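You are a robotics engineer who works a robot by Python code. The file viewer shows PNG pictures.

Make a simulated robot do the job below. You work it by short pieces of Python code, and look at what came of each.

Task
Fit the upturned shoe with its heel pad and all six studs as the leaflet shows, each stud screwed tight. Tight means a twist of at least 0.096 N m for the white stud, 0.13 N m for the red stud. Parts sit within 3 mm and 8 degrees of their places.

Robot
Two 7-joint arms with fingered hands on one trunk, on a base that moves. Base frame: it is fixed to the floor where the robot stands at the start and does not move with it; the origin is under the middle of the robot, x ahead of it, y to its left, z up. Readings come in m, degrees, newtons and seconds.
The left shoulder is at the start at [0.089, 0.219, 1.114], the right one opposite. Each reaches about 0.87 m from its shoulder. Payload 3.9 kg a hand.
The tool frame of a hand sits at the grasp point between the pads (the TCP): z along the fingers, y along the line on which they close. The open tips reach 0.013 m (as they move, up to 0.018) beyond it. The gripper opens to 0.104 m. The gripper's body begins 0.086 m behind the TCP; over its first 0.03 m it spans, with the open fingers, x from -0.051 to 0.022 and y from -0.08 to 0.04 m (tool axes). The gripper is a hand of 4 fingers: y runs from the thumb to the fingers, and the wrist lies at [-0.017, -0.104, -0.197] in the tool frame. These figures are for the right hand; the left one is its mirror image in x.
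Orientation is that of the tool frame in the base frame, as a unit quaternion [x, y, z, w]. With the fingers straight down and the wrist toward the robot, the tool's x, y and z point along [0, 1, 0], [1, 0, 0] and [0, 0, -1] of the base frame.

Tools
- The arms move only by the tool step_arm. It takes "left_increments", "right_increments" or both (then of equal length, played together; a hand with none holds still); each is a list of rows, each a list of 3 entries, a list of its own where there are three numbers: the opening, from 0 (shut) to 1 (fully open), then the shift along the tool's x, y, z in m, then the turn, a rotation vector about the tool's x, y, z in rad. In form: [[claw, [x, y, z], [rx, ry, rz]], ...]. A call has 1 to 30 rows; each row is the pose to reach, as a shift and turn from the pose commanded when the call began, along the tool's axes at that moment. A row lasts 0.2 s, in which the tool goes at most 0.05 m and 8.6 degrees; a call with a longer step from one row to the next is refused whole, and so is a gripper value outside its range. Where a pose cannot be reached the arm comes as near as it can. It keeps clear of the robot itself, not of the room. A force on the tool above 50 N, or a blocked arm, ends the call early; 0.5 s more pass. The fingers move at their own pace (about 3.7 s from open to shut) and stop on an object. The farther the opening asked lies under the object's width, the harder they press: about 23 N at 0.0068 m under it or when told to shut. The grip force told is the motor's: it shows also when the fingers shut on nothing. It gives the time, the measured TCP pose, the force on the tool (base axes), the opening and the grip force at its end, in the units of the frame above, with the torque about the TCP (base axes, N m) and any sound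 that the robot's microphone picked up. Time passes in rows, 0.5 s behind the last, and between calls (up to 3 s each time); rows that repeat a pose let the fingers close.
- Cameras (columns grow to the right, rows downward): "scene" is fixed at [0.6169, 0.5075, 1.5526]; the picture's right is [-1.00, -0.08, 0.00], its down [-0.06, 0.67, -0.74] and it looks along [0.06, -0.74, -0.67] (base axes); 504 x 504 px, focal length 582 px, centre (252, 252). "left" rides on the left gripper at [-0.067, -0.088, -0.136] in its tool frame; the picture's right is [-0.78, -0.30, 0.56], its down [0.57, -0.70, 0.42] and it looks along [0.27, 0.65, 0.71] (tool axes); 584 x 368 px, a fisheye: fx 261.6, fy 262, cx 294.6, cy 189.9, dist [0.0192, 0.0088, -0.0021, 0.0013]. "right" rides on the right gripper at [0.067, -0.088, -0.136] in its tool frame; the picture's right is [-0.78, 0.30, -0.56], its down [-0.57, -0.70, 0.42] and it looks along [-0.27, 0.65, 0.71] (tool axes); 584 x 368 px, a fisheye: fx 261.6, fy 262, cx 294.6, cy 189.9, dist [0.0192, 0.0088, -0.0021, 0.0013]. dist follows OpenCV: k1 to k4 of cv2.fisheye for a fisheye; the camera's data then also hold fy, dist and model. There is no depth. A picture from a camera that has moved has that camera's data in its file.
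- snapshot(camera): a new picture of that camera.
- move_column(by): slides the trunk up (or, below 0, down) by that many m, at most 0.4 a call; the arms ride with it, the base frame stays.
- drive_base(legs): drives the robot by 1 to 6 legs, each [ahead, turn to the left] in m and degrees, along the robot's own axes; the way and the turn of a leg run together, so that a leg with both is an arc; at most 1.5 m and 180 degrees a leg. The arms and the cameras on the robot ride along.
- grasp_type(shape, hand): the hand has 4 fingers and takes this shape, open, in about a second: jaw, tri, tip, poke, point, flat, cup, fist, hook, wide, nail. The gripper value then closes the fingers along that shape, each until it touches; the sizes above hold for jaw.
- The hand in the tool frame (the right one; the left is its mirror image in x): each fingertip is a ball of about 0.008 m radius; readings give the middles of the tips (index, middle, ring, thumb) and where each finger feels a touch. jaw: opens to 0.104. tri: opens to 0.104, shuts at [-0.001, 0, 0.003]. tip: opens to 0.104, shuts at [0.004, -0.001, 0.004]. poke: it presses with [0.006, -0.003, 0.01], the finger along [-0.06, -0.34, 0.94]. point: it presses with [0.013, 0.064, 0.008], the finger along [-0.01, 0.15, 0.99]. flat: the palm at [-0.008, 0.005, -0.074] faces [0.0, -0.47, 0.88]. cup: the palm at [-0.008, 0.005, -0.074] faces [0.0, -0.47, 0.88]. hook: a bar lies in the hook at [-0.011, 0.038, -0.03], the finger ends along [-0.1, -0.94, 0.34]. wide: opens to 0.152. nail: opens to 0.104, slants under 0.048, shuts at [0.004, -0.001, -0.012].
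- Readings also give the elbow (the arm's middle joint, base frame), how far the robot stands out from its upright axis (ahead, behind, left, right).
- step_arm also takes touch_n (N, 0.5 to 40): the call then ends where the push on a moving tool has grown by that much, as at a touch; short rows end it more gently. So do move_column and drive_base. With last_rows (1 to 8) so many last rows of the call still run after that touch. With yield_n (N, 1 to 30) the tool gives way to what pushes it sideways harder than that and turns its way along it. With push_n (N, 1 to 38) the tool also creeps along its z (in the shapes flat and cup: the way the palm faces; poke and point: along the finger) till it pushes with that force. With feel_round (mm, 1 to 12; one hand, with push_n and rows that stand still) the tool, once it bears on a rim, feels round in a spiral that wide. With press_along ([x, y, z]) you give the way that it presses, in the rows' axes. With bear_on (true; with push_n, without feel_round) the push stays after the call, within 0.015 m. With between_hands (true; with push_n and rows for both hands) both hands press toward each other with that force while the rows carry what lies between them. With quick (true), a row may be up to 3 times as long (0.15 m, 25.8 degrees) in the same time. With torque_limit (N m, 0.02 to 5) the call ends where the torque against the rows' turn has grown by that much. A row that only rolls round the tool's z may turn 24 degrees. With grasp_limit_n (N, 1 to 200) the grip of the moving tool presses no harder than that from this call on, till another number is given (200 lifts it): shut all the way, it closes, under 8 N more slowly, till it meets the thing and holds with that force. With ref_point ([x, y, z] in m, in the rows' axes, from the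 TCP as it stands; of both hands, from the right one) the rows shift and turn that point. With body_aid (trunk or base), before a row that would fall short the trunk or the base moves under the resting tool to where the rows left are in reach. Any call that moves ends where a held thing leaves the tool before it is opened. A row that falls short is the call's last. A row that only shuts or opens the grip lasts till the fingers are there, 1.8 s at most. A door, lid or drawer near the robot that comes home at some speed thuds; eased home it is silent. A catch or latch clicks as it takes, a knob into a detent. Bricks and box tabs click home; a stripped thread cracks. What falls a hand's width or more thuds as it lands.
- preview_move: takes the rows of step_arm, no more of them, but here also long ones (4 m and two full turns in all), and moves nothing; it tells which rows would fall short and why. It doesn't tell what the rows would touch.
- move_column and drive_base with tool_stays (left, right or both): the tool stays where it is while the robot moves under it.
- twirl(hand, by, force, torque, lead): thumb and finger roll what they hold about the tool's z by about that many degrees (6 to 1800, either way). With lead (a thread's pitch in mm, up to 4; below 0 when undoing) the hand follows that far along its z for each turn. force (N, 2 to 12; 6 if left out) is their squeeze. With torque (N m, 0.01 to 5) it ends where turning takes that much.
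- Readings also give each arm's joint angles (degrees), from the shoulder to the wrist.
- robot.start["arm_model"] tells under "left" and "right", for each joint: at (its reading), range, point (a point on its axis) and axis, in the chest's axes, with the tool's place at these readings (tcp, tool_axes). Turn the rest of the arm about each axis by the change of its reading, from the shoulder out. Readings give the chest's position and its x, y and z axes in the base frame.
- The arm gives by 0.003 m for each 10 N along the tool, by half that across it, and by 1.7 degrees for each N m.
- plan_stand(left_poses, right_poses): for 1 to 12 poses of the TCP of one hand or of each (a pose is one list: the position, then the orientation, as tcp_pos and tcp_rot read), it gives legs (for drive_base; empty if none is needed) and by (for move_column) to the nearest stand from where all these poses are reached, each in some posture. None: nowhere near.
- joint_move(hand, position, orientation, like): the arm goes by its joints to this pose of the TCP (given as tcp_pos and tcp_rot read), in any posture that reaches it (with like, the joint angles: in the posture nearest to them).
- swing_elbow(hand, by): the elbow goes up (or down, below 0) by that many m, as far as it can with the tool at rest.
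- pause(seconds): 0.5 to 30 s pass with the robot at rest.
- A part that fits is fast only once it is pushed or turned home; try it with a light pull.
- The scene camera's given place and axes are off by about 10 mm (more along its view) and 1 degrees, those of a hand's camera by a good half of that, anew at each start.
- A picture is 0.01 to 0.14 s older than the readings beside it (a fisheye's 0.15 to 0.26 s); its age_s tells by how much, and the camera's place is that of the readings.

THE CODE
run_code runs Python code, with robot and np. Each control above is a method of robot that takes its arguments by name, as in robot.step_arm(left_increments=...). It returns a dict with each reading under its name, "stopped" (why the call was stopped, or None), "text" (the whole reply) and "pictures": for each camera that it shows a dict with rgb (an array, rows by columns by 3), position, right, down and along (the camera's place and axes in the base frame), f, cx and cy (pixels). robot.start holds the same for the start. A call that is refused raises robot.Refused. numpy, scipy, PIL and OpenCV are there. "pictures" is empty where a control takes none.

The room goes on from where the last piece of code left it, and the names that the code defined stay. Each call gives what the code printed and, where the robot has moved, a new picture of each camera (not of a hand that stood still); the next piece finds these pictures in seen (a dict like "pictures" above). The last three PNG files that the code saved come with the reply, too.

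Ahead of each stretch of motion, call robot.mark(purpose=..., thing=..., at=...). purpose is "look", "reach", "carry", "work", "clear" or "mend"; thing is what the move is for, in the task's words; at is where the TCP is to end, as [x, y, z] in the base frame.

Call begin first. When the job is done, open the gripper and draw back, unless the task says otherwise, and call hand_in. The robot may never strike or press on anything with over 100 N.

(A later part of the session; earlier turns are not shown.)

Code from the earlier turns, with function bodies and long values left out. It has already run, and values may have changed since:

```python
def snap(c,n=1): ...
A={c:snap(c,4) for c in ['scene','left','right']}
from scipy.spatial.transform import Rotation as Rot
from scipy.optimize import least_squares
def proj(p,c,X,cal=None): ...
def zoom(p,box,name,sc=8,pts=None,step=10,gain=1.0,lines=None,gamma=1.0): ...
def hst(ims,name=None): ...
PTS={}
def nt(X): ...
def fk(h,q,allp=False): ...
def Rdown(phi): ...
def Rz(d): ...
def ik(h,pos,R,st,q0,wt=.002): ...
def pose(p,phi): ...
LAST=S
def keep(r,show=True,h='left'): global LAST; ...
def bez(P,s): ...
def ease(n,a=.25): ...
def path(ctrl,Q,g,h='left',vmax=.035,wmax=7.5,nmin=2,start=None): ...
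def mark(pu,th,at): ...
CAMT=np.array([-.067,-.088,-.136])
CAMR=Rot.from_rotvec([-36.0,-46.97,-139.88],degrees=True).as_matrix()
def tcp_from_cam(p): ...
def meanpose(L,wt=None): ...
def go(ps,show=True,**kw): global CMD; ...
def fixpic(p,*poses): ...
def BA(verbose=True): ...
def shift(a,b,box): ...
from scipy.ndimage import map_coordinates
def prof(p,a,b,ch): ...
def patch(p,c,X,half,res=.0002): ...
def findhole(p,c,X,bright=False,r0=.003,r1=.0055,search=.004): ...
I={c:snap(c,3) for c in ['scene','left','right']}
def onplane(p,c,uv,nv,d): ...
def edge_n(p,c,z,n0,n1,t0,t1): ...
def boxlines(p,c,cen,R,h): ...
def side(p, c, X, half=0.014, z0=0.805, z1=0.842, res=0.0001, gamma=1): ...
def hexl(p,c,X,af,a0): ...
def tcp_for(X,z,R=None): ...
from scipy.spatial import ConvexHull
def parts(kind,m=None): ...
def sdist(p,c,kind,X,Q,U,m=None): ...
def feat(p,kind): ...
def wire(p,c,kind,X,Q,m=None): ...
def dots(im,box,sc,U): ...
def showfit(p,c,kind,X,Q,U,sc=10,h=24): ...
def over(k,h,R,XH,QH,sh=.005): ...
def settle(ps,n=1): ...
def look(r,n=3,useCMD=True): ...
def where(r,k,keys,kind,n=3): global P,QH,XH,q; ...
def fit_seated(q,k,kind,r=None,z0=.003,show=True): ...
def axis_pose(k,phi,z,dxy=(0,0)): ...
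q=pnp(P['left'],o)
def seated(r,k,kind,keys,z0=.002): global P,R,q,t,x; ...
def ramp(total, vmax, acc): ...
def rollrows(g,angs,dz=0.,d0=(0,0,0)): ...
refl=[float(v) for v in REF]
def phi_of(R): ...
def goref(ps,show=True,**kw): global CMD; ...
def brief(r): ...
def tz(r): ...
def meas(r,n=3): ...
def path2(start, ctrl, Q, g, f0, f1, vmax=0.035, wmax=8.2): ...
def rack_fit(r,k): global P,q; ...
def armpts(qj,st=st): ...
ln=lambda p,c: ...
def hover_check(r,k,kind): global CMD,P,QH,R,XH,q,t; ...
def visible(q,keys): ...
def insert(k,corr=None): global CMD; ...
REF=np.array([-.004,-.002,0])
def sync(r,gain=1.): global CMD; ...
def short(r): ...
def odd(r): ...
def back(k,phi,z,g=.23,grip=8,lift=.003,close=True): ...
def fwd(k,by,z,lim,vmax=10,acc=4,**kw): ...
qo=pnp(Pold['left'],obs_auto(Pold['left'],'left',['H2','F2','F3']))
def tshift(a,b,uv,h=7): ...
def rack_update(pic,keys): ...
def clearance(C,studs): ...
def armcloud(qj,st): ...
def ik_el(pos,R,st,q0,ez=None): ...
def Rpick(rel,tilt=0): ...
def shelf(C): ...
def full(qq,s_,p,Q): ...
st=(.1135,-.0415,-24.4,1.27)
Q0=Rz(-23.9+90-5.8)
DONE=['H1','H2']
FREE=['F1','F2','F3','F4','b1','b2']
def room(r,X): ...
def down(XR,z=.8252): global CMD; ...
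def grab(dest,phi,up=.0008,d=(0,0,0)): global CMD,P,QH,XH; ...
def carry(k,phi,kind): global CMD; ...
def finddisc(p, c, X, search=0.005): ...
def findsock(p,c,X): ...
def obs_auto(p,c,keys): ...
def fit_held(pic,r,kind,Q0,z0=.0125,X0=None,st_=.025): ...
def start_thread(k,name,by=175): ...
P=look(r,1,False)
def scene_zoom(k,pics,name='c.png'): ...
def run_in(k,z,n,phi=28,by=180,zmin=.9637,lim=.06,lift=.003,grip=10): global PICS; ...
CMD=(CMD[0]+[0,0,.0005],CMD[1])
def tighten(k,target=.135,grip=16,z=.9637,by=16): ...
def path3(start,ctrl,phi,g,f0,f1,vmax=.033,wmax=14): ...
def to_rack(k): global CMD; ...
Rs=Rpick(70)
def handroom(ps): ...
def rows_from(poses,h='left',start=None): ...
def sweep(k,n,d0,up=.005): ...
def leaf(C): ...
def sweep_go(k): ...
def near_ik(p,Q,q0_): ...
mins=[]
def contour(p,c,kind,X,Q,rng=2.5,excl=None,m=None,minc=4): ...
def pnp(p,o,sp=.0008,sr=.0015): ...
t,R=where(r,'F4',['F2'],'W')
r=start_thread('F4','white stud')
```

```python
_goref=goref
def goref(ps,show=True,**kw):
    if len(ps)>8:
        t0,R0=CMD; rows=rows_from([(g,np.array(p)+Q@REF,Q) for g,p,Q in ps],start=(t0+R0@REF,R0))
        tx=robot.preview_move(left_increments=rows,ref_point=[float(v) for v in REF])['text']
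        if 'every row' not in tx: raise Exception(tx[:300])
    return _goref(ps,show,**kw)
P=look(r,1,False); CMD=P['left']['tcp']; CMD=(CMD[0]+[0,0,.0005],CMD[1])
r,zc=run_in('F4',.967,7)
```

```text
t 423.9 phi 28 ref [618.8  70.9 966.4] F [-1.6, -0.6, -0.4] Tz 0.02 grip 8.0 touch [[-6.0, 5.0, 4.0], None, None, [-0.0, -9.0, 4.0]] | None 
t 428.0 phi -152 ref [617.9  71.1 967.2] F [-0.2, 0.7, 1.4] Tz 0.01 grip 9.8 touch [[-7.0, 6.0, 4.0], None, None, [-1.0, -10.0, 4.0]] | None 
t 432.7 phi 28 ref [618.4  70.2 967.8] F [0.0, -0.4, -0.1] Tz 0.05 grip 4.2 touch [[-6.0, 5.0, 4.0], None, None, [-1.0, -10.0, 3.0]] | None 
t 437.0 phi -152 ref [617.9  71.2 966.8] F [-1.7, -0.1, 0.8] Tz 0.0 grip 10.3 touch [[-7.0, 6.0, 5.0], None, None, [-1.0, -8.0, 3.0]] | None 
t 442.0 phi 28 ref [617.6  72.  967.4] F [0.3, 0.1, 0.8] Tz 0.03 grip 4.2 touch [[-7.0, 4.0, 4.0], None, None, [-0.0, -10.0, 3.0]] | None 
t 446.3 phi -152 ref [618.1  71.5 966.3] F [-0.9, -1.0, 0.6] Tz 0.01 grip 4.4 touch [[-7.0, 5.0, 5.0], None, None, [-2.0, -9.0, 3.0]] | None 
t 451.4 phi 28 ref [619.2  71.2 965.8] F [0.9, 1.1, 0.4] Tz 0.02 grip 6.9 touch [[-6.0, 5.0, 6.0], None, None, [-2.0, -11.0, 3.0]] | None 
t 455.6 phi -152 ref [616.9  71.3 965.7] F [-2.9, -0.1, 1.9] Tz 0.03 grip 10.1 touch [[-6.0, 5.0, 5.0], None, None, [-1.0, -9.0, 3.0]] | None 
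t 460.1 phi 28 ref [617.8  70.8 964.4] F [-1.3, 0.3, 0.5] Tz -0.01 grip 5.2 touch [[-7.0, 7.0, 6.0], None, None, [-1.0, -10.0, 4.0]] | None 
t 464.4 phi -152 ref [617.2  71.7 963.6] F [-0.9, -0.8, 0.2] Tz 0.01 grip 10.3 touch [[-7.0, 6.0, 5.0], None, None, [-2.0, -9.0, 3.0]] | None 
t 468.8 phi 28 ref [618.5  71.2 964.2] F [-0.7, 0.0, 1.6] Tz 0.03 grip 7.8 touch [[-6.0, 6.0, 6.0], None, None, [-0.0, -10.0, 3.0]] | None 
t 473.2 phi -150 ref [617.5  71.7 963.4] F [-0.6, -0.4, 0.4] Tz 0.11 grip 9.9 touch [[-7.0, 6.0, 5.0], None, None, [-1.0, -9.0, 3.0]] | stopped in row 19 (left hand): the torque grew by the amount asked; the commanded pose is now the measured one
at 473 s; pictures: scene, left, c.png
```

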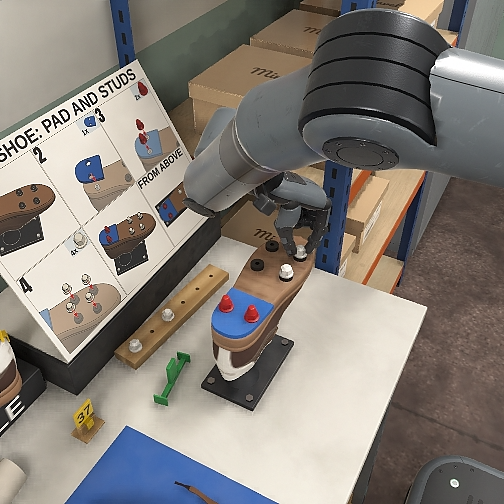

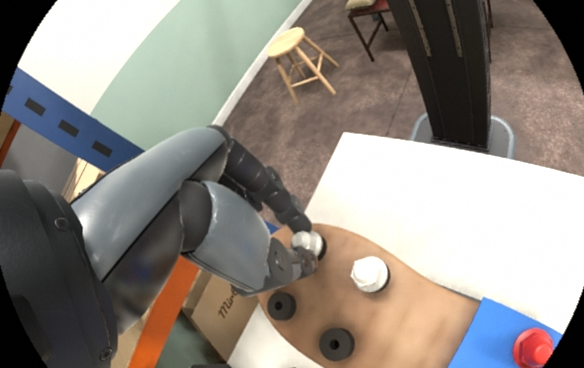

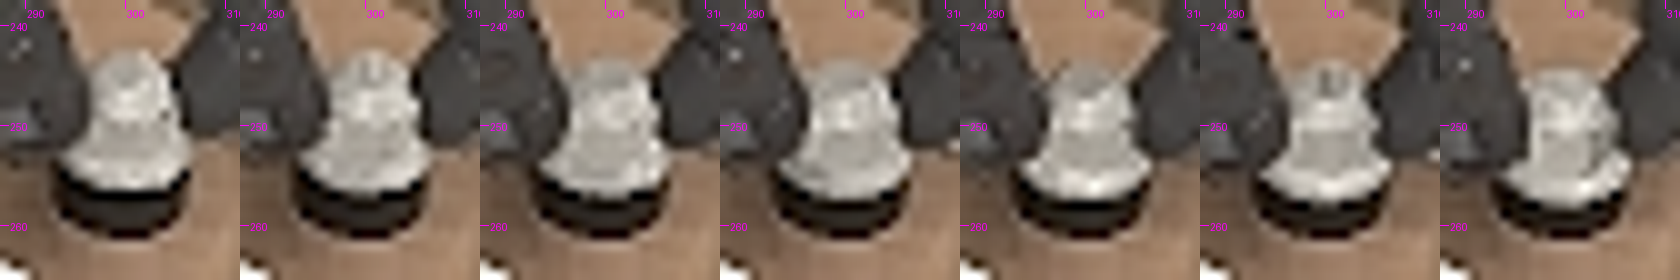

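```python
r=tighten('F4')
```

```text
t 474.0 phi -150 ref [617.3  71.6 963.3] F [-1.1, 0.3, 0.0] Tz 0.12 grip 16.3 touch [[-8.0, 4.0, 5.0], None, None, [-1.0, -9.0, 3.0]] | None 
   torque about stud [0.117 0.148 0.087] mean 0.117 grip 16.0
t 476.4 phi -157 ref [616.8  70.2 963.8] F [-0.7, -0.3, 0.4] Tz 0.11 grip 16.1 touch [[-7.0, 5.0, 5.0], None, None, [-1.0, -9.0, 3.0]] | stopped in row 5 (left hand): the torque grew by the amount asked; the commanded pose is now the measured one 
   torque about stud [0.107 0.137 0.147 0.128] mean 0.130 grip 16.3
at 478 s; pictures: scene, left, c.png
```

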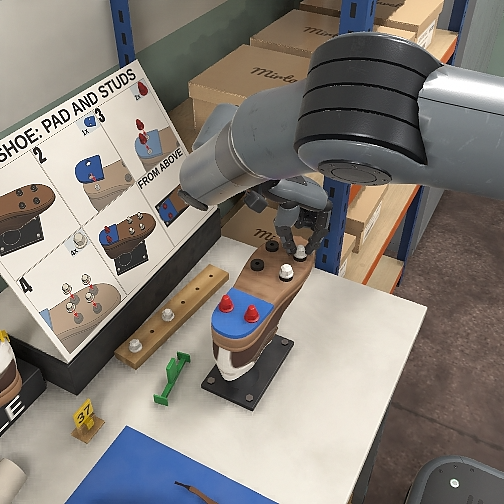

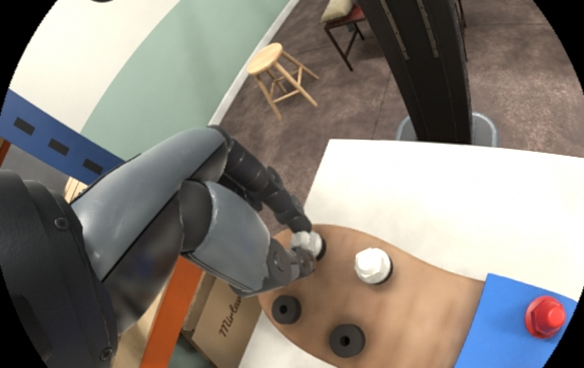

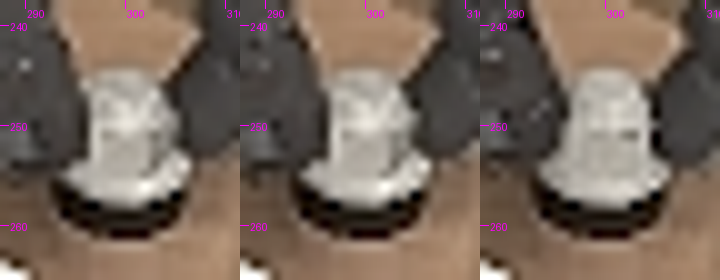

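```python
def release():
    global CMD
    sync(LAST,.6); p,Q=CMD; Q=Rdown(phi_of(Q))
    mark('clear','white stud',p+[0,0,.015])
    r=go([(.23,p+[0,0,z],Q) for z in (.0005,.003,.015)],show=False); short(r); return r
DONE.append('F4'); FREE.remove('F4')
rack_update(snap('scene',2),['W1','W2'])
r=release()
mark('reach','white stud',tcp_for(PTS['W2'],.826))
r=sweep_go('W2'); XR=rack_fit(r,'W2'); room(r,XR)
```

```text
W1 [0.8127 0.2549 0.8281] 0.88
W2 [0.8048 0.176  0.8281] 0.91
t 479.0 phi -157 ref [616.4  71.  980.7] F [0.0, -0.1, 0.3] Tz 0.02 grip 0.1 touch [None, None, None, None] | None 
30 0.1 (0.01, 'F4') 0.015 every row is in reach
t 485.5 | phi 45.7 ref [803.5 174.2 865.5] tilt [0.003 0.001] F [0.1, 0.2, -0.5] T [-0.05, 0.01, -0.01] gap 0.0245 grip 0.1 
     tips [-0.0081, 0.0191, 0.0041] [0.0004, -0.0206, 0.003] touch None | stop: None {}
tcp-cmd [ 0.4 -1.7  1.6]
W2 offset nt mm [-0.9  0.4  0. ] rms 1.14 69
posture [  83.7   24.9 -116.4   62.9   75.9  -72.3  135.2] -> [  79.   20. -117.   55.   76.  -70.  134.] clearance (0.026, 'sole') shelf 0.121 fk err [ 2.8 -0.8 -0.8]
at 485 s; pictures: scene, left, a.png
```

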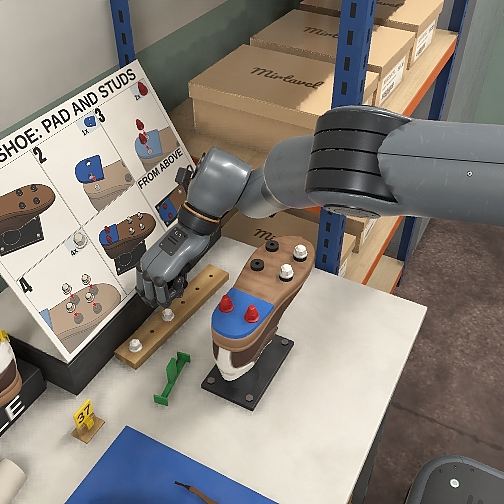

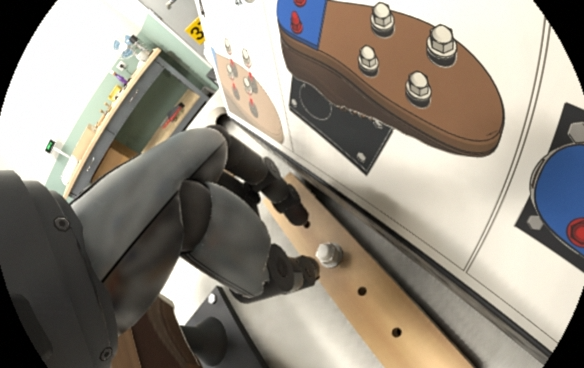

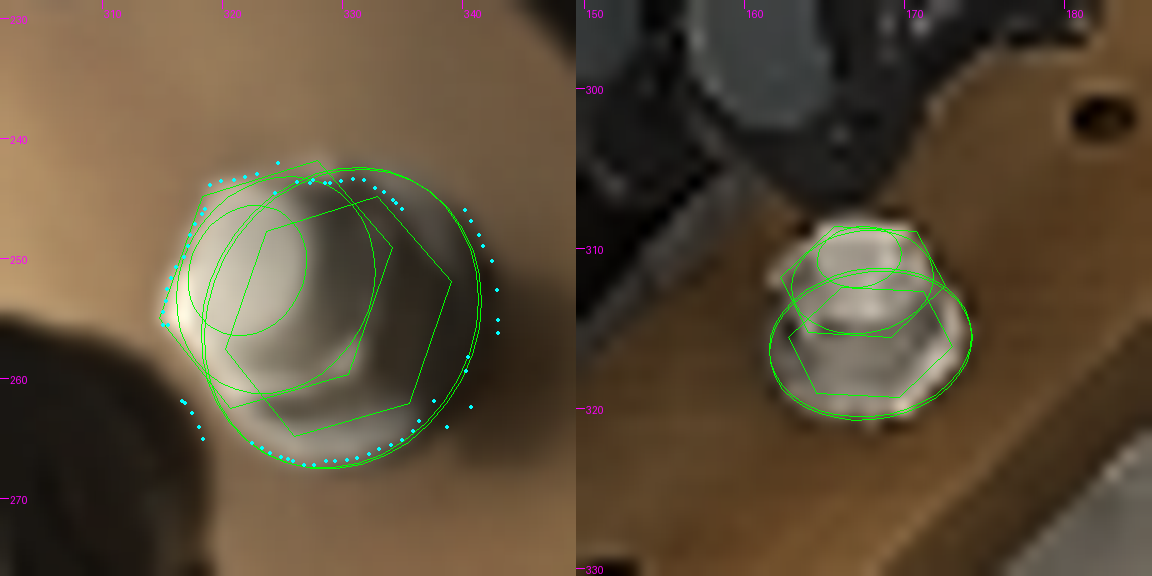

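```python
PIN=np.array([-.004,-.0005,.0036])
r=down(XR,.826); XR2=rack_fit(r,'W2'); t,R=q['tcp']; print('stud in tool',(R.T@(np.r_[XR2[:2],.825]-t)*1e3).round(1))
hst([zoom(P['left'],(270,205,342,277),None,8,gamma=.5)],'b.png')
```

```text
t 488.1 | phi 46.3 ref [803.8 175.6 829.3] tilt [0.001 0.002] F [0.9, 0.0, 0.9] T [0.01, 0.0, 0.03] gap 0.0246 grip 0.2 
     tips [-0.0081, 0.0191, 0.0041] [0.0004, -0.0206, 0.003] touch [None, None, None, [-0.0037, -0.0243, 0.013]] | stop: stopped in row 7 (left hand): the force on the tool changed by as much as was asked; the commanded pose now lies on the row's line, as far along as the tool got {}
tcp-cmd [ 0.5  0.2 -0.5]
W2 offset nt mm [-1.1 -0.8  0. ] rms 0.43 74
stud in tool [-4.  -2.2  4.1]
at 488 s; pictures: scene, left, a.png, b.png
```

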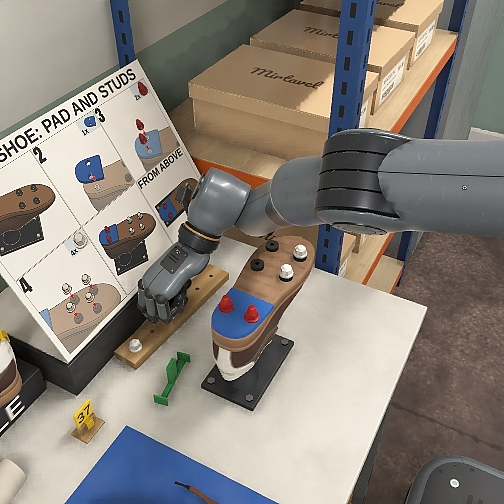

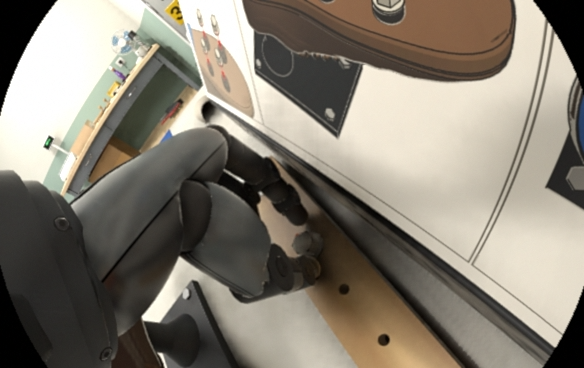

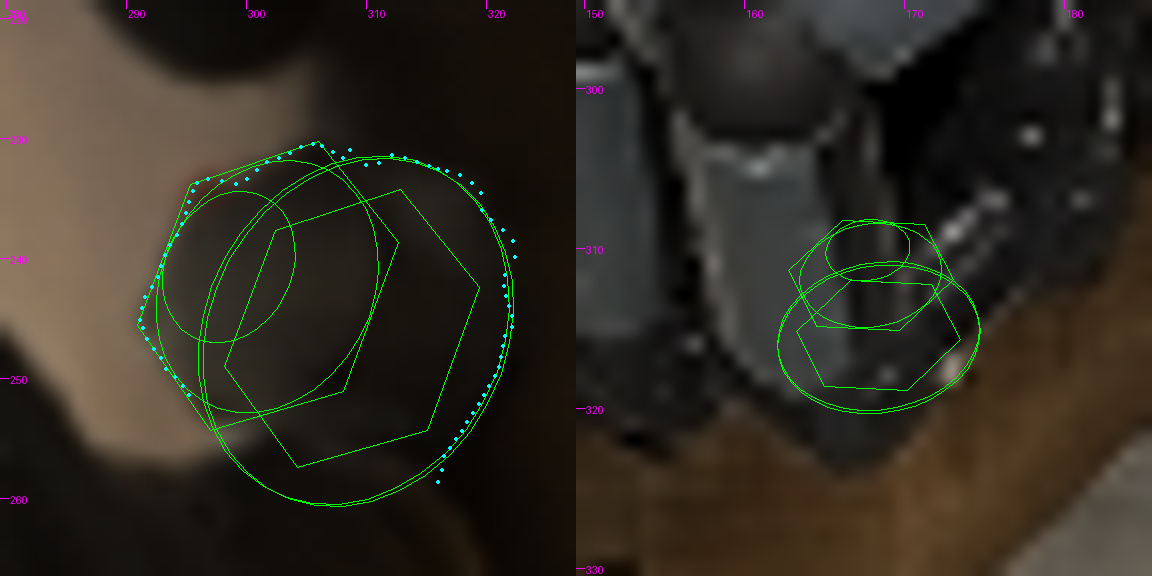

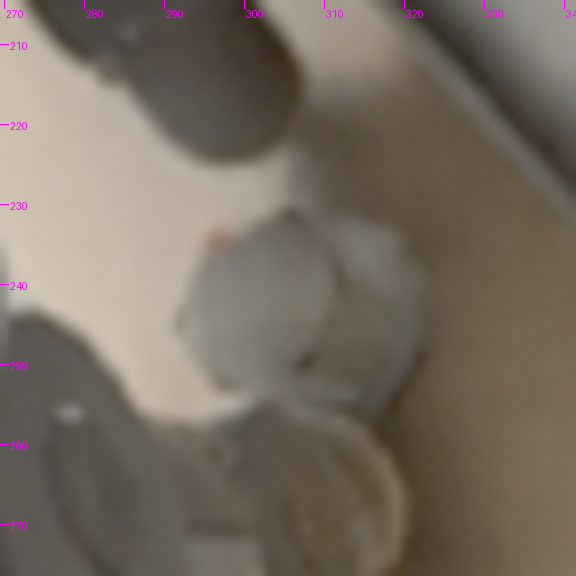

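```python
r=grab('F2',25,up=.0008,d=(0,-.001,0))
hst([zoom(P['left'],(270,205,342,277),None,8,gamma=.5)],'b.png')
```

```text
t 490.0 | phi 46.3 ref [803.7 176.6 830.4] tilt [0.001 0.002] F [-0.14, -0.13, -0.07] T [-0.03, -0.03, 0.03] gap 0.0114 grip 8.3 
     tips [-0.0074, 0.0122, 0.003] [0.0006, -0.0131, 0.0033] touch [[-0.0059, 0.0072, 0.0044], None, None, [-0.0016, -0.008, 0.0033]] | stop: None {}
t 491.4 | phi 46.3 ref [802.8 176.6 857.1] tilt [ 0.002 -0.001] F [-0.7, -0.3, 0.3] T [-0.02, -0.02, 0.02] gap 0.0115 grip 8.2 
     tips [-0.0074, 0.0122, 0.003] [0.0002, -0.0127, 0.0023] touch [[-0.0061, 0.0072, 0.0042], None, None, [-0.0019, -0.0069, 0.0024]] | stop: None {}
held base [-4.7 -0.4 13.7] axis(down) [ 0.017 -0.019  1.   ] rot [1.1 1.  2.2] rms 0.47 62 prior [-1.9  0.1  1.2]
at 491 s; pictures: scene, left, a.png, b.png
```

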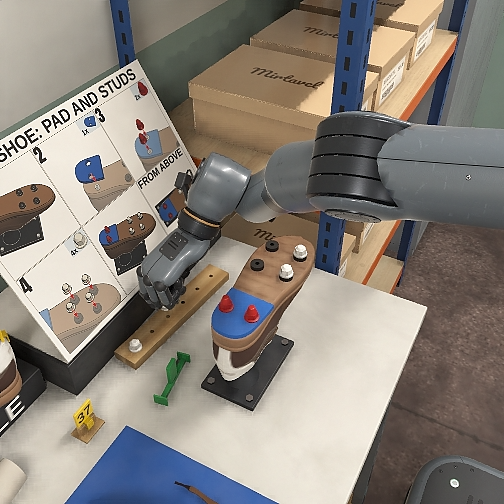

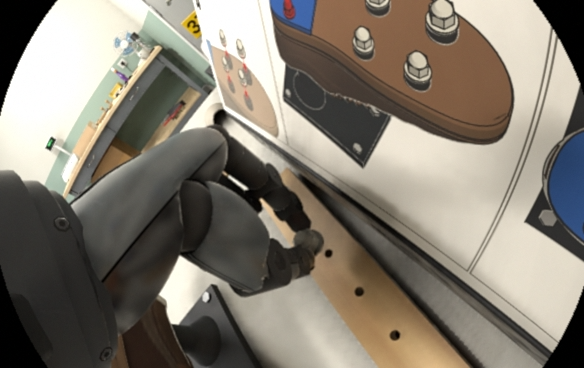

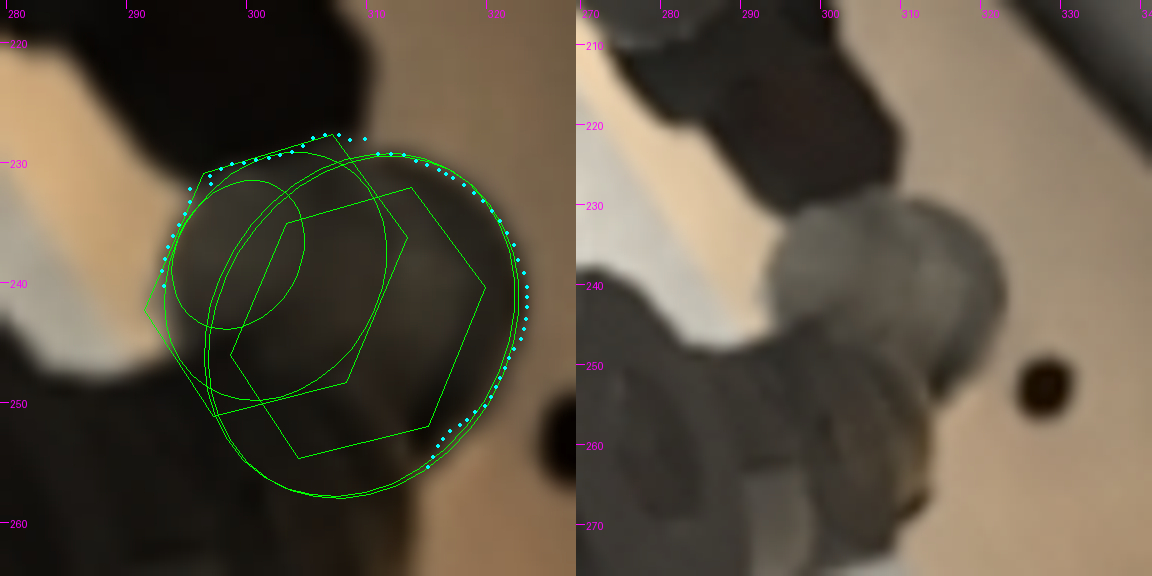

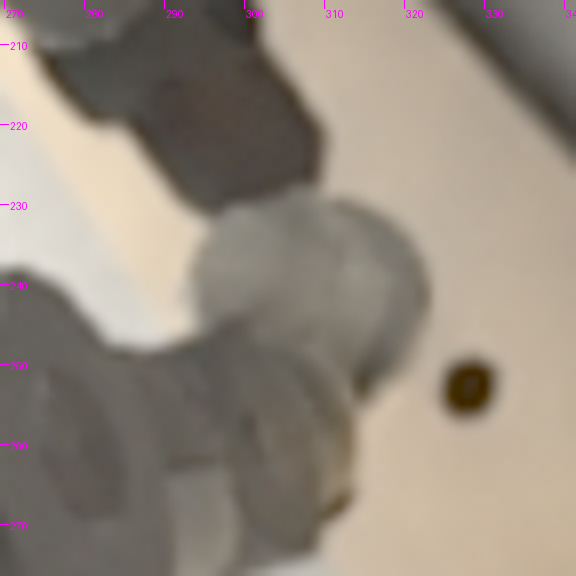

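```python
def hidden(u): return u[0]<324.5 and u[1]>222 or (u[0]<312 and u[1]>205) or (u[0]<300 and u[1]>165+(u[0]-275))
def findsock(p,c,X):
    th=np.linspace(0,2*np.pi,72,endpoint=False); g=p['rgb'][...,0].astype(np.float32); x=np.array([0,0,RS])
    def hull(x):
        ring=np.c_[x[2]*np.cos(th)+x[0],x[2]*np.sin(th)+x[1],0*th]+X; uv=proj(p,c,np.r_[ring,ring-[0,0,.0058]]); return uv,ConvexHull(uv)
    for rng in (5,2.5):
        uv,h=hull(x); V=uv[h.vertices]; cen=V.mean(0); U=[]; s=np.arange(-rng,rng,.1)
        for u in V:
            n=(u-cen)/np.linalg.norm(u-cen); Pp=u+s[:,None]*n; d=np.gradient(map_coordinates(g,[Pp[:,1],Pp[:,0]],order=3,prefilter=False,mode='nearest'),.1); i=d.argmax()
            if 0<i<len(s)-1 and d[i]>5 and not hidden(Pp[i]): U.append(Pp[i])
        if len(U)<16: return X,9,0
        U=np.array(U)
        def f(x): e=hull(x)[1].equations; return np.r_[(U@e[:,:2].T+e[:,2]).max(1)/.3,(x[2]-RS)/SRS]
        so=least_squares(f,x,x_scale=.001,loss='cauchy'); x=so.x
    return X+[x[0],x[1],0],float(np.median(np.abs(so.fun))*.3),x[2]
RS=.0107; SRS=.001; v=[findsock(p,'left',PTS[k])[2] for p in (I['left'],qo) for k in ['F1','F2','F3']]; print(v); RS=float(np.median(v)); SRS=.00005
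def visible(q,keys):
    out=[]
    for k in keys:
        u,v=proj(q,'left',PTS[k])[0]
        if k[0]=='b' and nt(q['position'])[0]>.58: continue
        if 8<v<360 and np.hypot(u-294,v-190)<290 and not hidden((u+8,v)): out.append(k)
    return out
XH=np.array([-.0043,-.0004,.0135])
r=carry('F2',25,'W'); hover_check(r,'F2','W')
```

```text
[np.float64(0.010491588706071725), np.float64(0.010619586279930858), np.float64(0.010499185177849656), np.float64(0.010429596374154755), np.float64(0.01050924600137271), np.float64(0.010480079429508325)]
t 494.6 | phi 25.0 ref [666.1  68.8 984.1] tilt [0.003 0.001] F [-0.8, -0.6, -0.2] T [0.01, 0.01, 0.03] gap 0.0116 grip 7.6 
     tips [-0.0082, 0.0113, 0.0039] [0.0003, -0.0135, 0.002] touch [[-0.0058, 0.006, 0.0041], None, None, [-0.003, -0.0086, 0.0033]] | stop: None {}
held base [-6.1 -2.2 12. ] axis(down) [0.014 0.001 1.   ] rot [-1.  -0.3  7.9] rms 0.46 68 prior [-3.2 -1.6 -0.5]
F2 [-1.5 -0.9] 0.11 ; 
pnp [1.23 0.47 0.63] res px [-0.1 -0.1]
actual-cmd [ 1.1 -1.3  1.2]
tip off [ 0.4 -3.6 15.7] world tilt [ 0.003 -0.014]
at 495 s; pictures: scene, left, a.png, b.png
```

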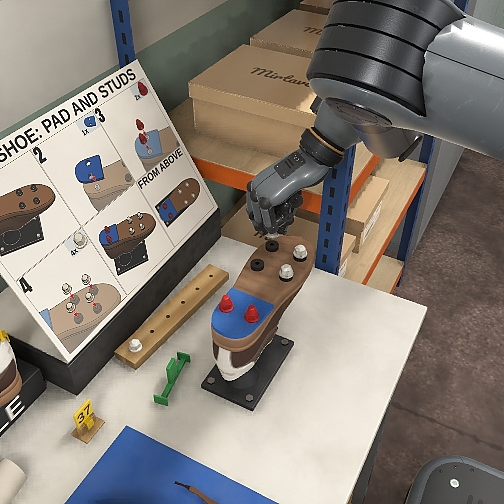

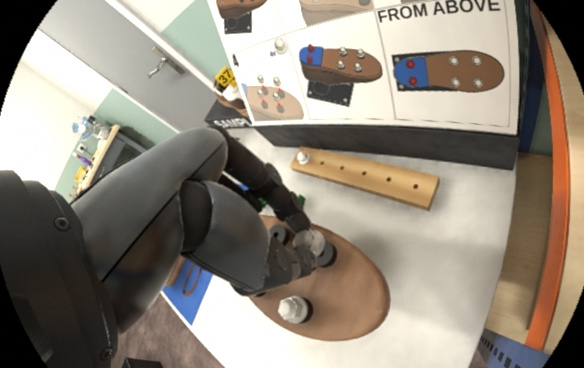

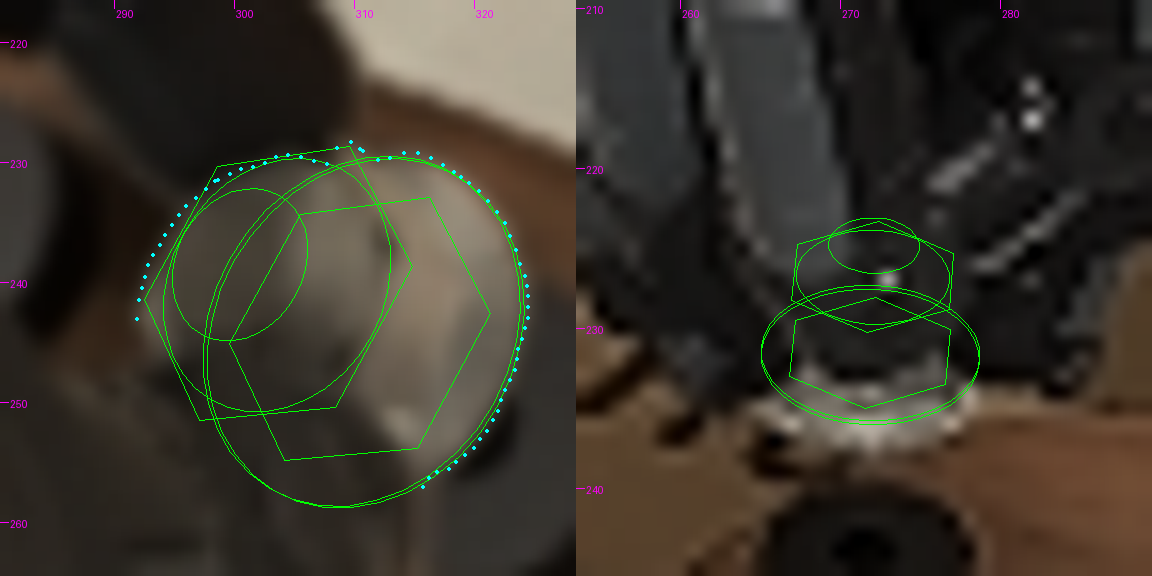

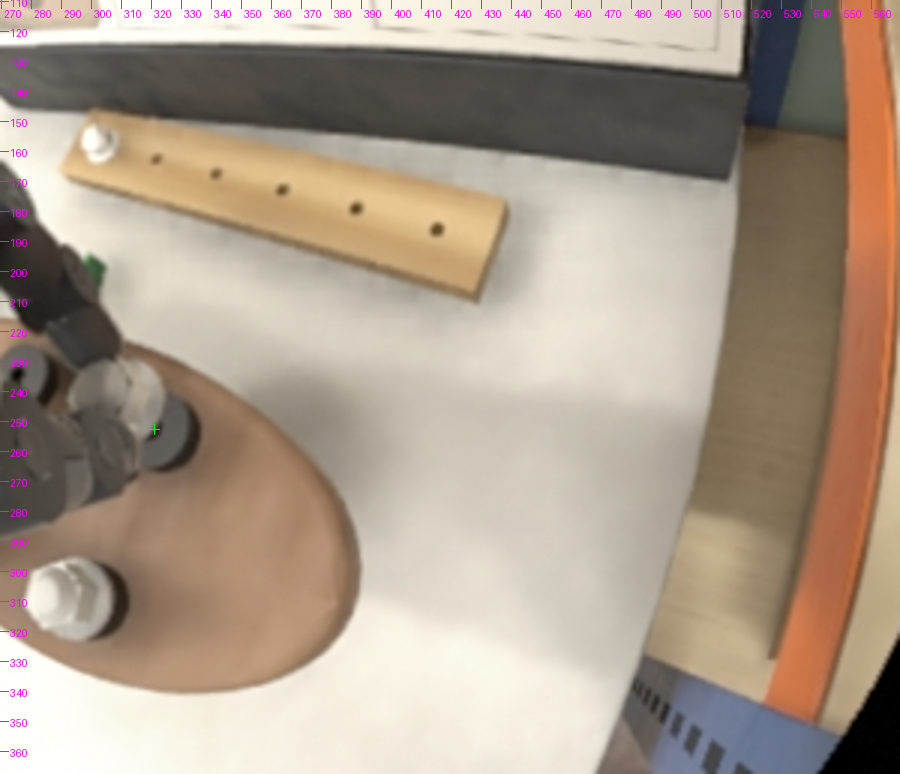

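```python
def jac(p,c,X): return np.array([(proj(p,c,X+e*.001)-proj(p,c,X))[0] for e in np.eye(3)]).T
X=PTS['F2']+[0,0,.019]; Jm=np.r_[jac(q,'left',X),jac(P['scene'],'scene',X)]
ref_s=lambda k:(proj(A['scene'],'scene',PTS[k]+[0,.0105,.018])-proj(A['scene'],'scene',PTS[k]))[0]
print(ref_s('F3'),ref_s('F2'))
d=np.r_[1.5,-2.6,np.array([-.1,-2.5])-(ref_s('F2')-ref_s('F3'))]; s=np.linalg.lstsq(Jm,d,rcond=None)[0]; print(s+[.4,.1,18.9],Jm@s-d)
```

```text
[ 0.37098781 -4.12782296] [ 0.04105044 -4.54080908]
[ 1.15683769 -2.52638096 21.27327371] [-0.01876629  0.29392311 -0.6013966  -0.2099359 ]
at 495 s; pictures: none, as the robot has not moved
```

```python
CMD=(t.copy(),CMD[1]); p=t+[-.0007,.0029,-.0035]
r=go([(0.,p+[0,-.0005,.001],CMD[1]),(0.,p,CMD[1]),(0.,p-[0,0,.0002],CMD[1])],show=False); short(r)
hover_check(r,'F2','W')
```

```text
t 495.3 phi 25 ref [665.1  70.5 978.9] F [0.2, 0.6, 0.2] Tz 0.01 grip 8.7 touch [[-6.0, 6.0, 5.0], None, None, [-3.0, -8.0, 3.0]] | None 
held base [-6.  -2.  12.2] axis(down) [0.014 0.011 1.   ] rot [-0.6  0.   2.9] rms 0.52 67 prior [-3.2 -1.5 -0.3]
F2 [-1.8 -2.2] 0.19 ; 
pnp [1.3  1.41 1.17] res px [-0.2 -0.1]
actual-cmd [ 1.1  0.1 -0.9]
tip off [ 1.  -0.5 10.9] world tilt [-0.007 -0.019]
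at 495 s; pictures: scene, left, a.png, b.png
```

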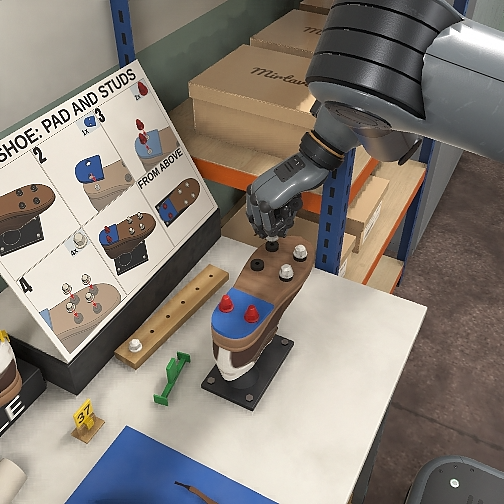

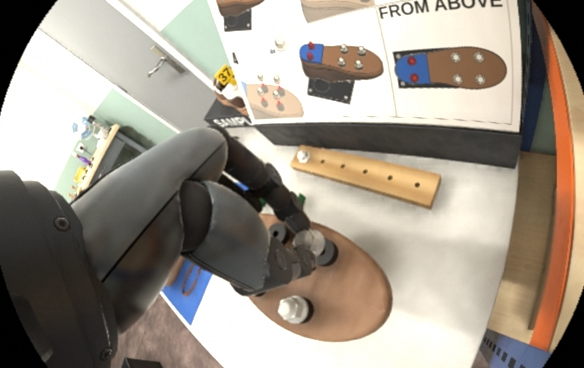

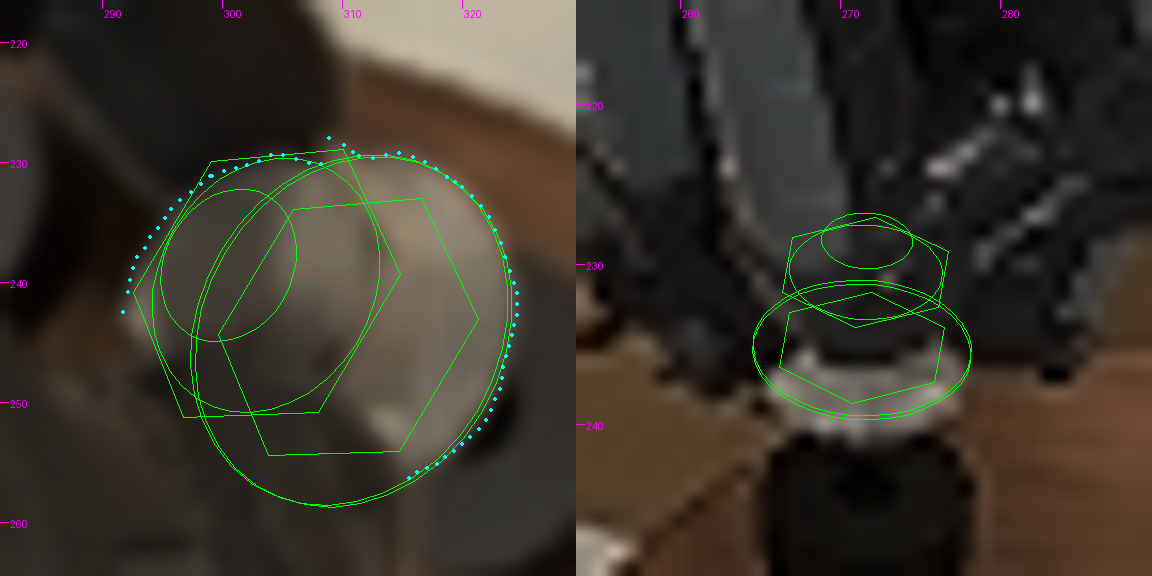

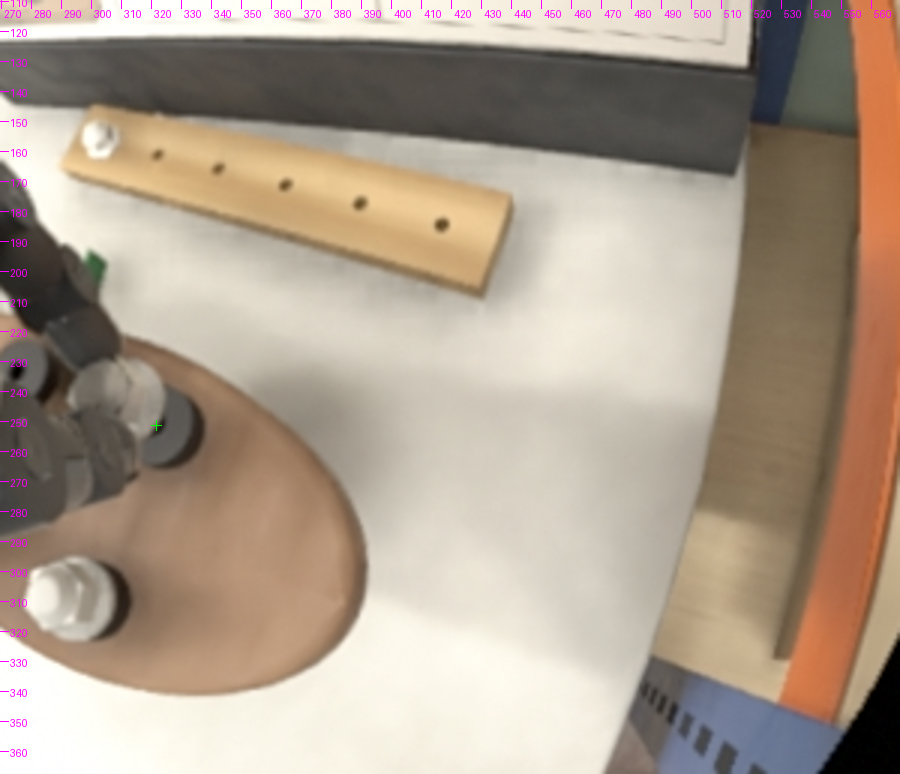

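```python
r=insert('F2',(.0006,-.0004))
t,R=where(r,'F2',[],'W')
```

```text
t 497.2 | phi 25.0 ref [664.   71.4 968.5] tilt [ 0.004 -0.   ] F [0.2, -1.0, 2.0] T [-0.02, -0.03, 0.01] gap 0.0115 grip 8.3 
     tips [-0.0079, 0.0116, 0.0044] [0.0003, -0.0135, 0.002] touch [[-0.0059, 0.0067, 0.0034], None, None, [-0.0017, -0.0083, 0.0027]] | stop: stopped in row 7 (left hand): the force on the tool changed by as much as was asked; the commanded pose now lies on the row's line, as far along as the tool got {}

held base [-6.3 -3.2  9.6] axis(down) [0.035 0.001 0.999] rot [  0.2   1.1 -17.1] rms 0.45 67 prior [-3.9 -3.2 -2.9]
flange base vs socket (n,t,z) mm [-1.1 -3.6  8.1] tilt [ 0.023 -0.025  0.999] tcp [ 0.6359 -0.2005  0.969 ]
at 497 s; pictures: scene, left, a.png
```

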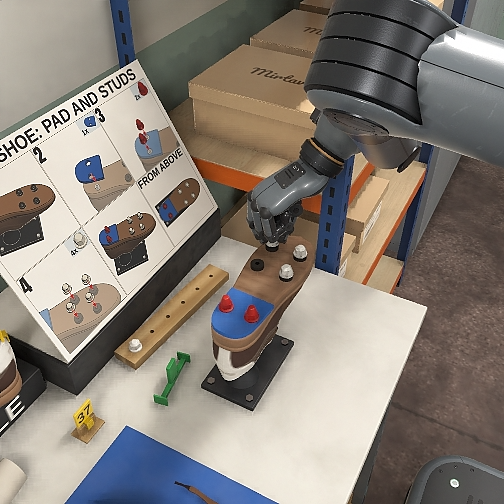

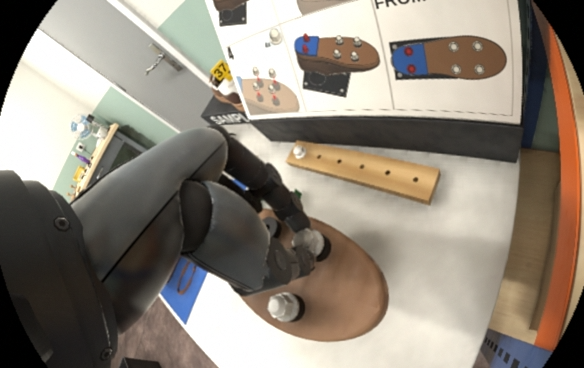

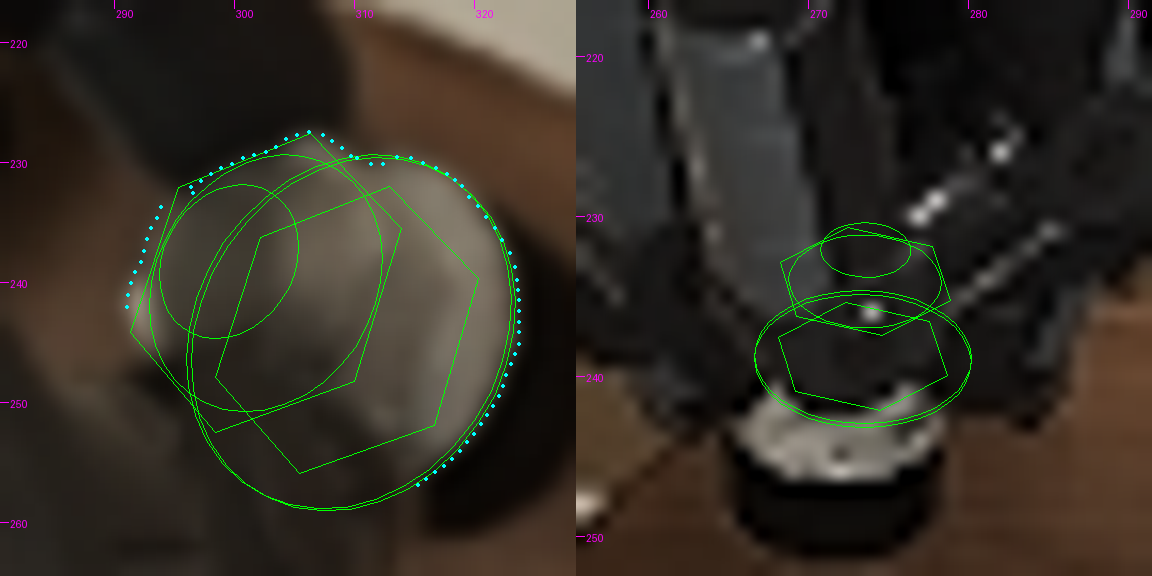

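```python
XH=np.array([-.0048,-.0012,.013])
tx=robot.preview_move(left_increments=rollrows(0.,np.r_[0,ramp(175,11,4)]),ref_point=refl)['text']; print(tx[:200])
if 'every row' in tx: r=start_thread('F2','white stud'); print(r['left_joint angles'])
```

```text
every row is in reach
left fingertips at the last pose, as now bent (base frame): [[0.624, -0.206, 0.965], [0.646, -0.215, 1.026], [0.657, -0.231, 1.033], [0.651, -0.2, 0.966]]
t 501.5 phi -150 ref [667.3  71.1 968.2] F [3.4, -4.5, 2.1] Tz 0.0 grip 8.1 touch [[-6.0, 7.0, 4.0], None, None, [-2.0, -8.0, 2.0]] | None 
t 502.3 | phi -150.1 ref [666.7  70.2 969.2] tilt [ 0.004 -0.   ] F [2.55, -4.55, -0.74] T [-0.02, 0.0, -0.01] gap 0.0112 grip 8.1 
     tips [-0.0079, 0.0116, 0.0044] [0.0003, -0.0135, 0.002] touch [[-0.0058, 0.0061, 0.0047], None, None, [-0.0011, -0.0083, 0.0029]] | stop: None {}
[105.6, 34.5, -143.8, 71.8, 7.9, 62.4, 49.0]
at 502 s; pictures: scene, left, c.png
```

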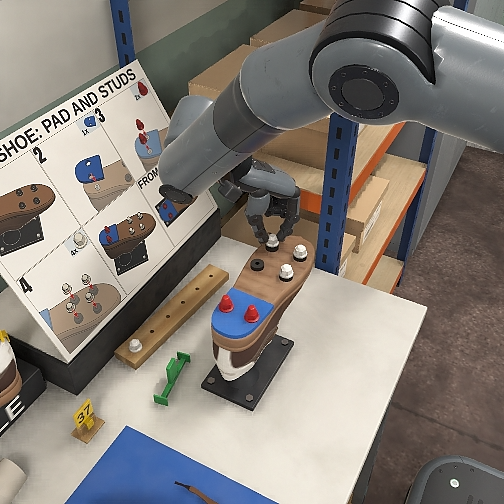

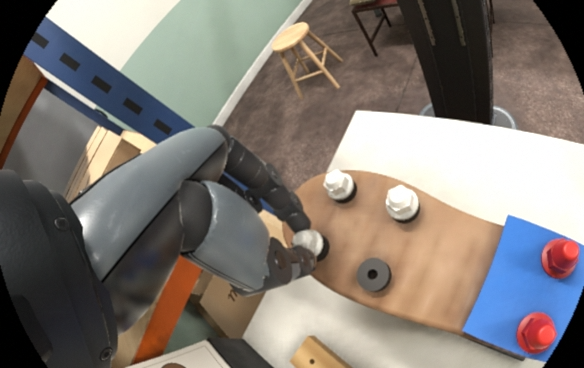

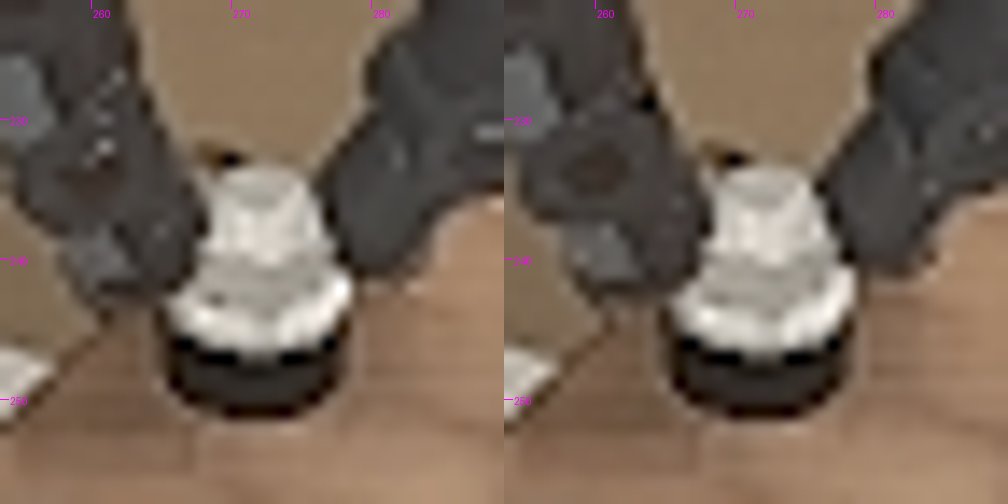

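```python
def resync(r):
    global CMD,P
    P=look(r,1,False); t,R=P['left']['tcp']; F=np.array(r['left_mean force']); CMD=(t-F*[.00015,.00015,.0003],R)
resync(r)
r,zc=run_in('F2',.967,7)
```

```text
t 507.4 phi 28 ref [664.5  71.7 967.1] F [-1.2, -0.6, 1.3] Tz 0.01 grip 7.8 touch [[-7.0, 6.0, 7.0], None, None, [-1.0, -10.0, 4.0]] | None 
t 511.7 phi -152 ref [667.1  71.5 966.2] F [0.2, -6.7, 2.4] Tz -0.03 grip 10.1 touch [[-6.0, 8.0, 6.0], None, None, [-1.0, -8.0, 3.0]] | None 
t 516.3 phi 28 ref [666.1  71.5 966.5] F [-0.5, -1.2, 1.1] Tz -0.01 grip 4.5 touch [[-6.0, 6.0, 7.0], None, None, [-2.0, -11.0, 3.0]] | None 
t 520.5 phi -152 ref [665.3  72.1 966.4] F [-0.8, -4.5, 0.5] Tz 0.02 grip 10.1 touch [[-6.0, 6.0, 6.0], None, None, [-1.0, -9.0, 3.0]] | None 
t 525.8 phi 28 ref [665.6  71.1 965.5] F [0.8, -0.4, 1.3] Tz 0.05 grip 7.7 touch [[-6.0, 4.0, 5.0], None, None, [-2.0, -10.0, 3.0]] | None 
t 530.1 phi -152 ref [666.   71.  964.9] F [-2.7, -4.6, 2.7] Tz 0.03 grip 10.6 touch [[-5.0, 6.0, 6.0], None, None, [-1.0, -9.0, 2.0]] | None 
t 535.2 phi 28 ref [666.3  72.6 964.3] F [-0.5, -0.1, 0.3] Tz 0.01 grip 5.5 touch [[-6.0, 4.0, 7.0], None, None, [-2.0, -12.0, 4.0]] | None 
t 539.5 phi -152 ref [664.4  71.6 963.7] F [-1.6, -6.1, 1.4] Tz 0.04 grip 9.9 touch [[-5.0, 6.0, 6.0], None, None, [-2.0, -9.0, 3.0]] | None 
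t 544.4 phi 28 ref [666.3  71.5 964.4] F [0.1, -0.5, 0.9] Tz 0.02 grip 8.5 touch [[-6.0, 5.0, 6.0], None, None, [-2.0, -11.0, 3.0]] | None 
t 548.5 phi -152 ref [666.4  70.6 964.1] F [-2.4, -3.1, 0.4] Tz 0.04 grip 10.3 touch [[-6.0, 5.0, 4.0], None, None, [-2.0, -9.0, 3.0]] | None 
t 553.4 phi 28 ref [666.2  71.6 963.8] F [-0.3, 0.2, 0.6] Tz 0.0 grip 4.7 touch [[-6.0, 5.0, 5.0], None, None, [-1.0, -11.0, 3.0]] | None 
t 557.8 phi -149 ref [666.7  70.3 964.4] F [-0.7, -4.5, -0.2] Tz 0.03 grip 10.1 touch [[-7.0, 6.0, 5.0], None, None, [-0.0, -10.0, 4.0]] | stopped in row 19 (left hand): the torque grew by the amount asked; the commanded pose is now the measured one
at 558 s; pictures: scene, left, c.png
```

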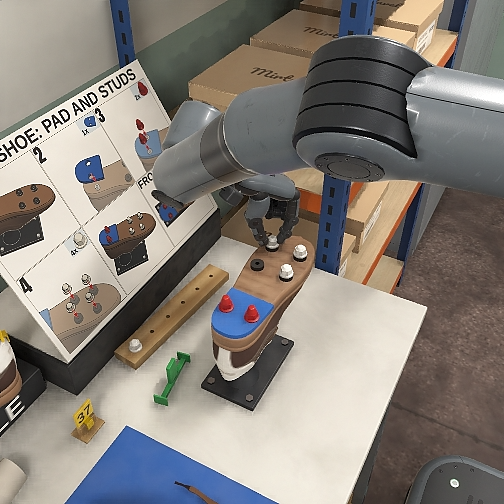

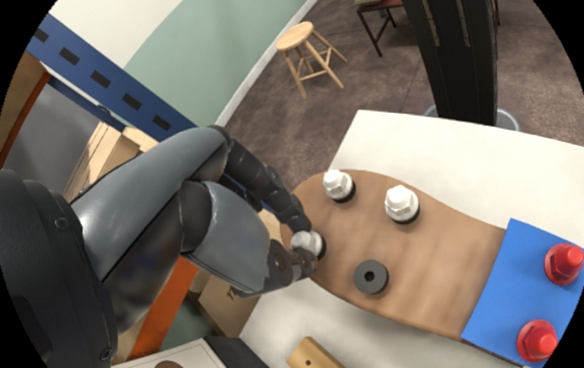

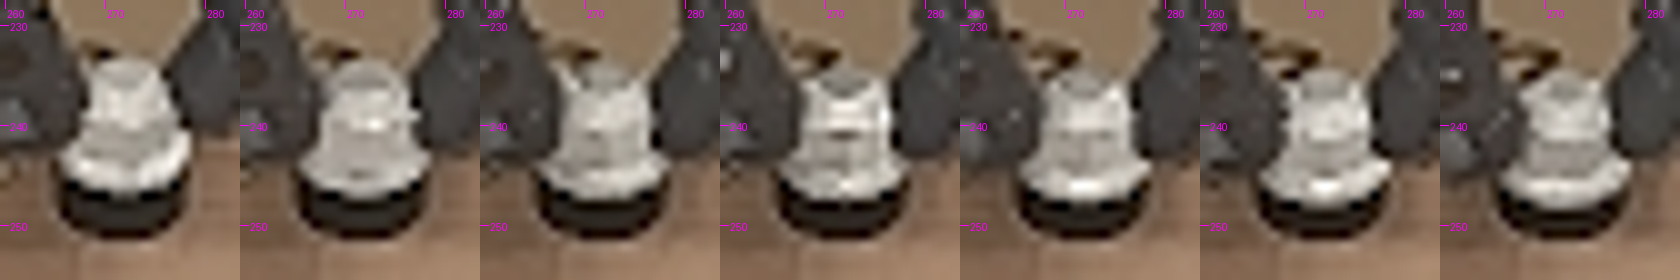

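```python
import inspect
r=tighten('F2')
```

```text
t 558.6 phi -149 ref [666.4  70.3 964.1] F [-0.4, -3.5, -0.2] Tz 0.09 grip 16.1 touch [[-7.0, 5.0, 5.0], None, None, [-0.0, -9.0, 2.0]] | None 
   torque about stud [0.089 0.088 0.108] mean 0.095 grip 16.2
t 561.8 phi -159 ref [666.7  70.9 963.8] F [-0.7, -3.9, 0.8] Tz 0.11 grip 16.2 touch [[-7.0, 5.0, 5.0], None, None, [-1.0, -9.0, 2.0]] | stopped in row 6 (left hand): the torque grew by the amount asked; the commanded pose is now the measured one 
   torque about stud [0.109 0.16  0.15  0.16 ] mean 0.145 grip 15.6
at 563 s; pictures: scene, left, c.png
```

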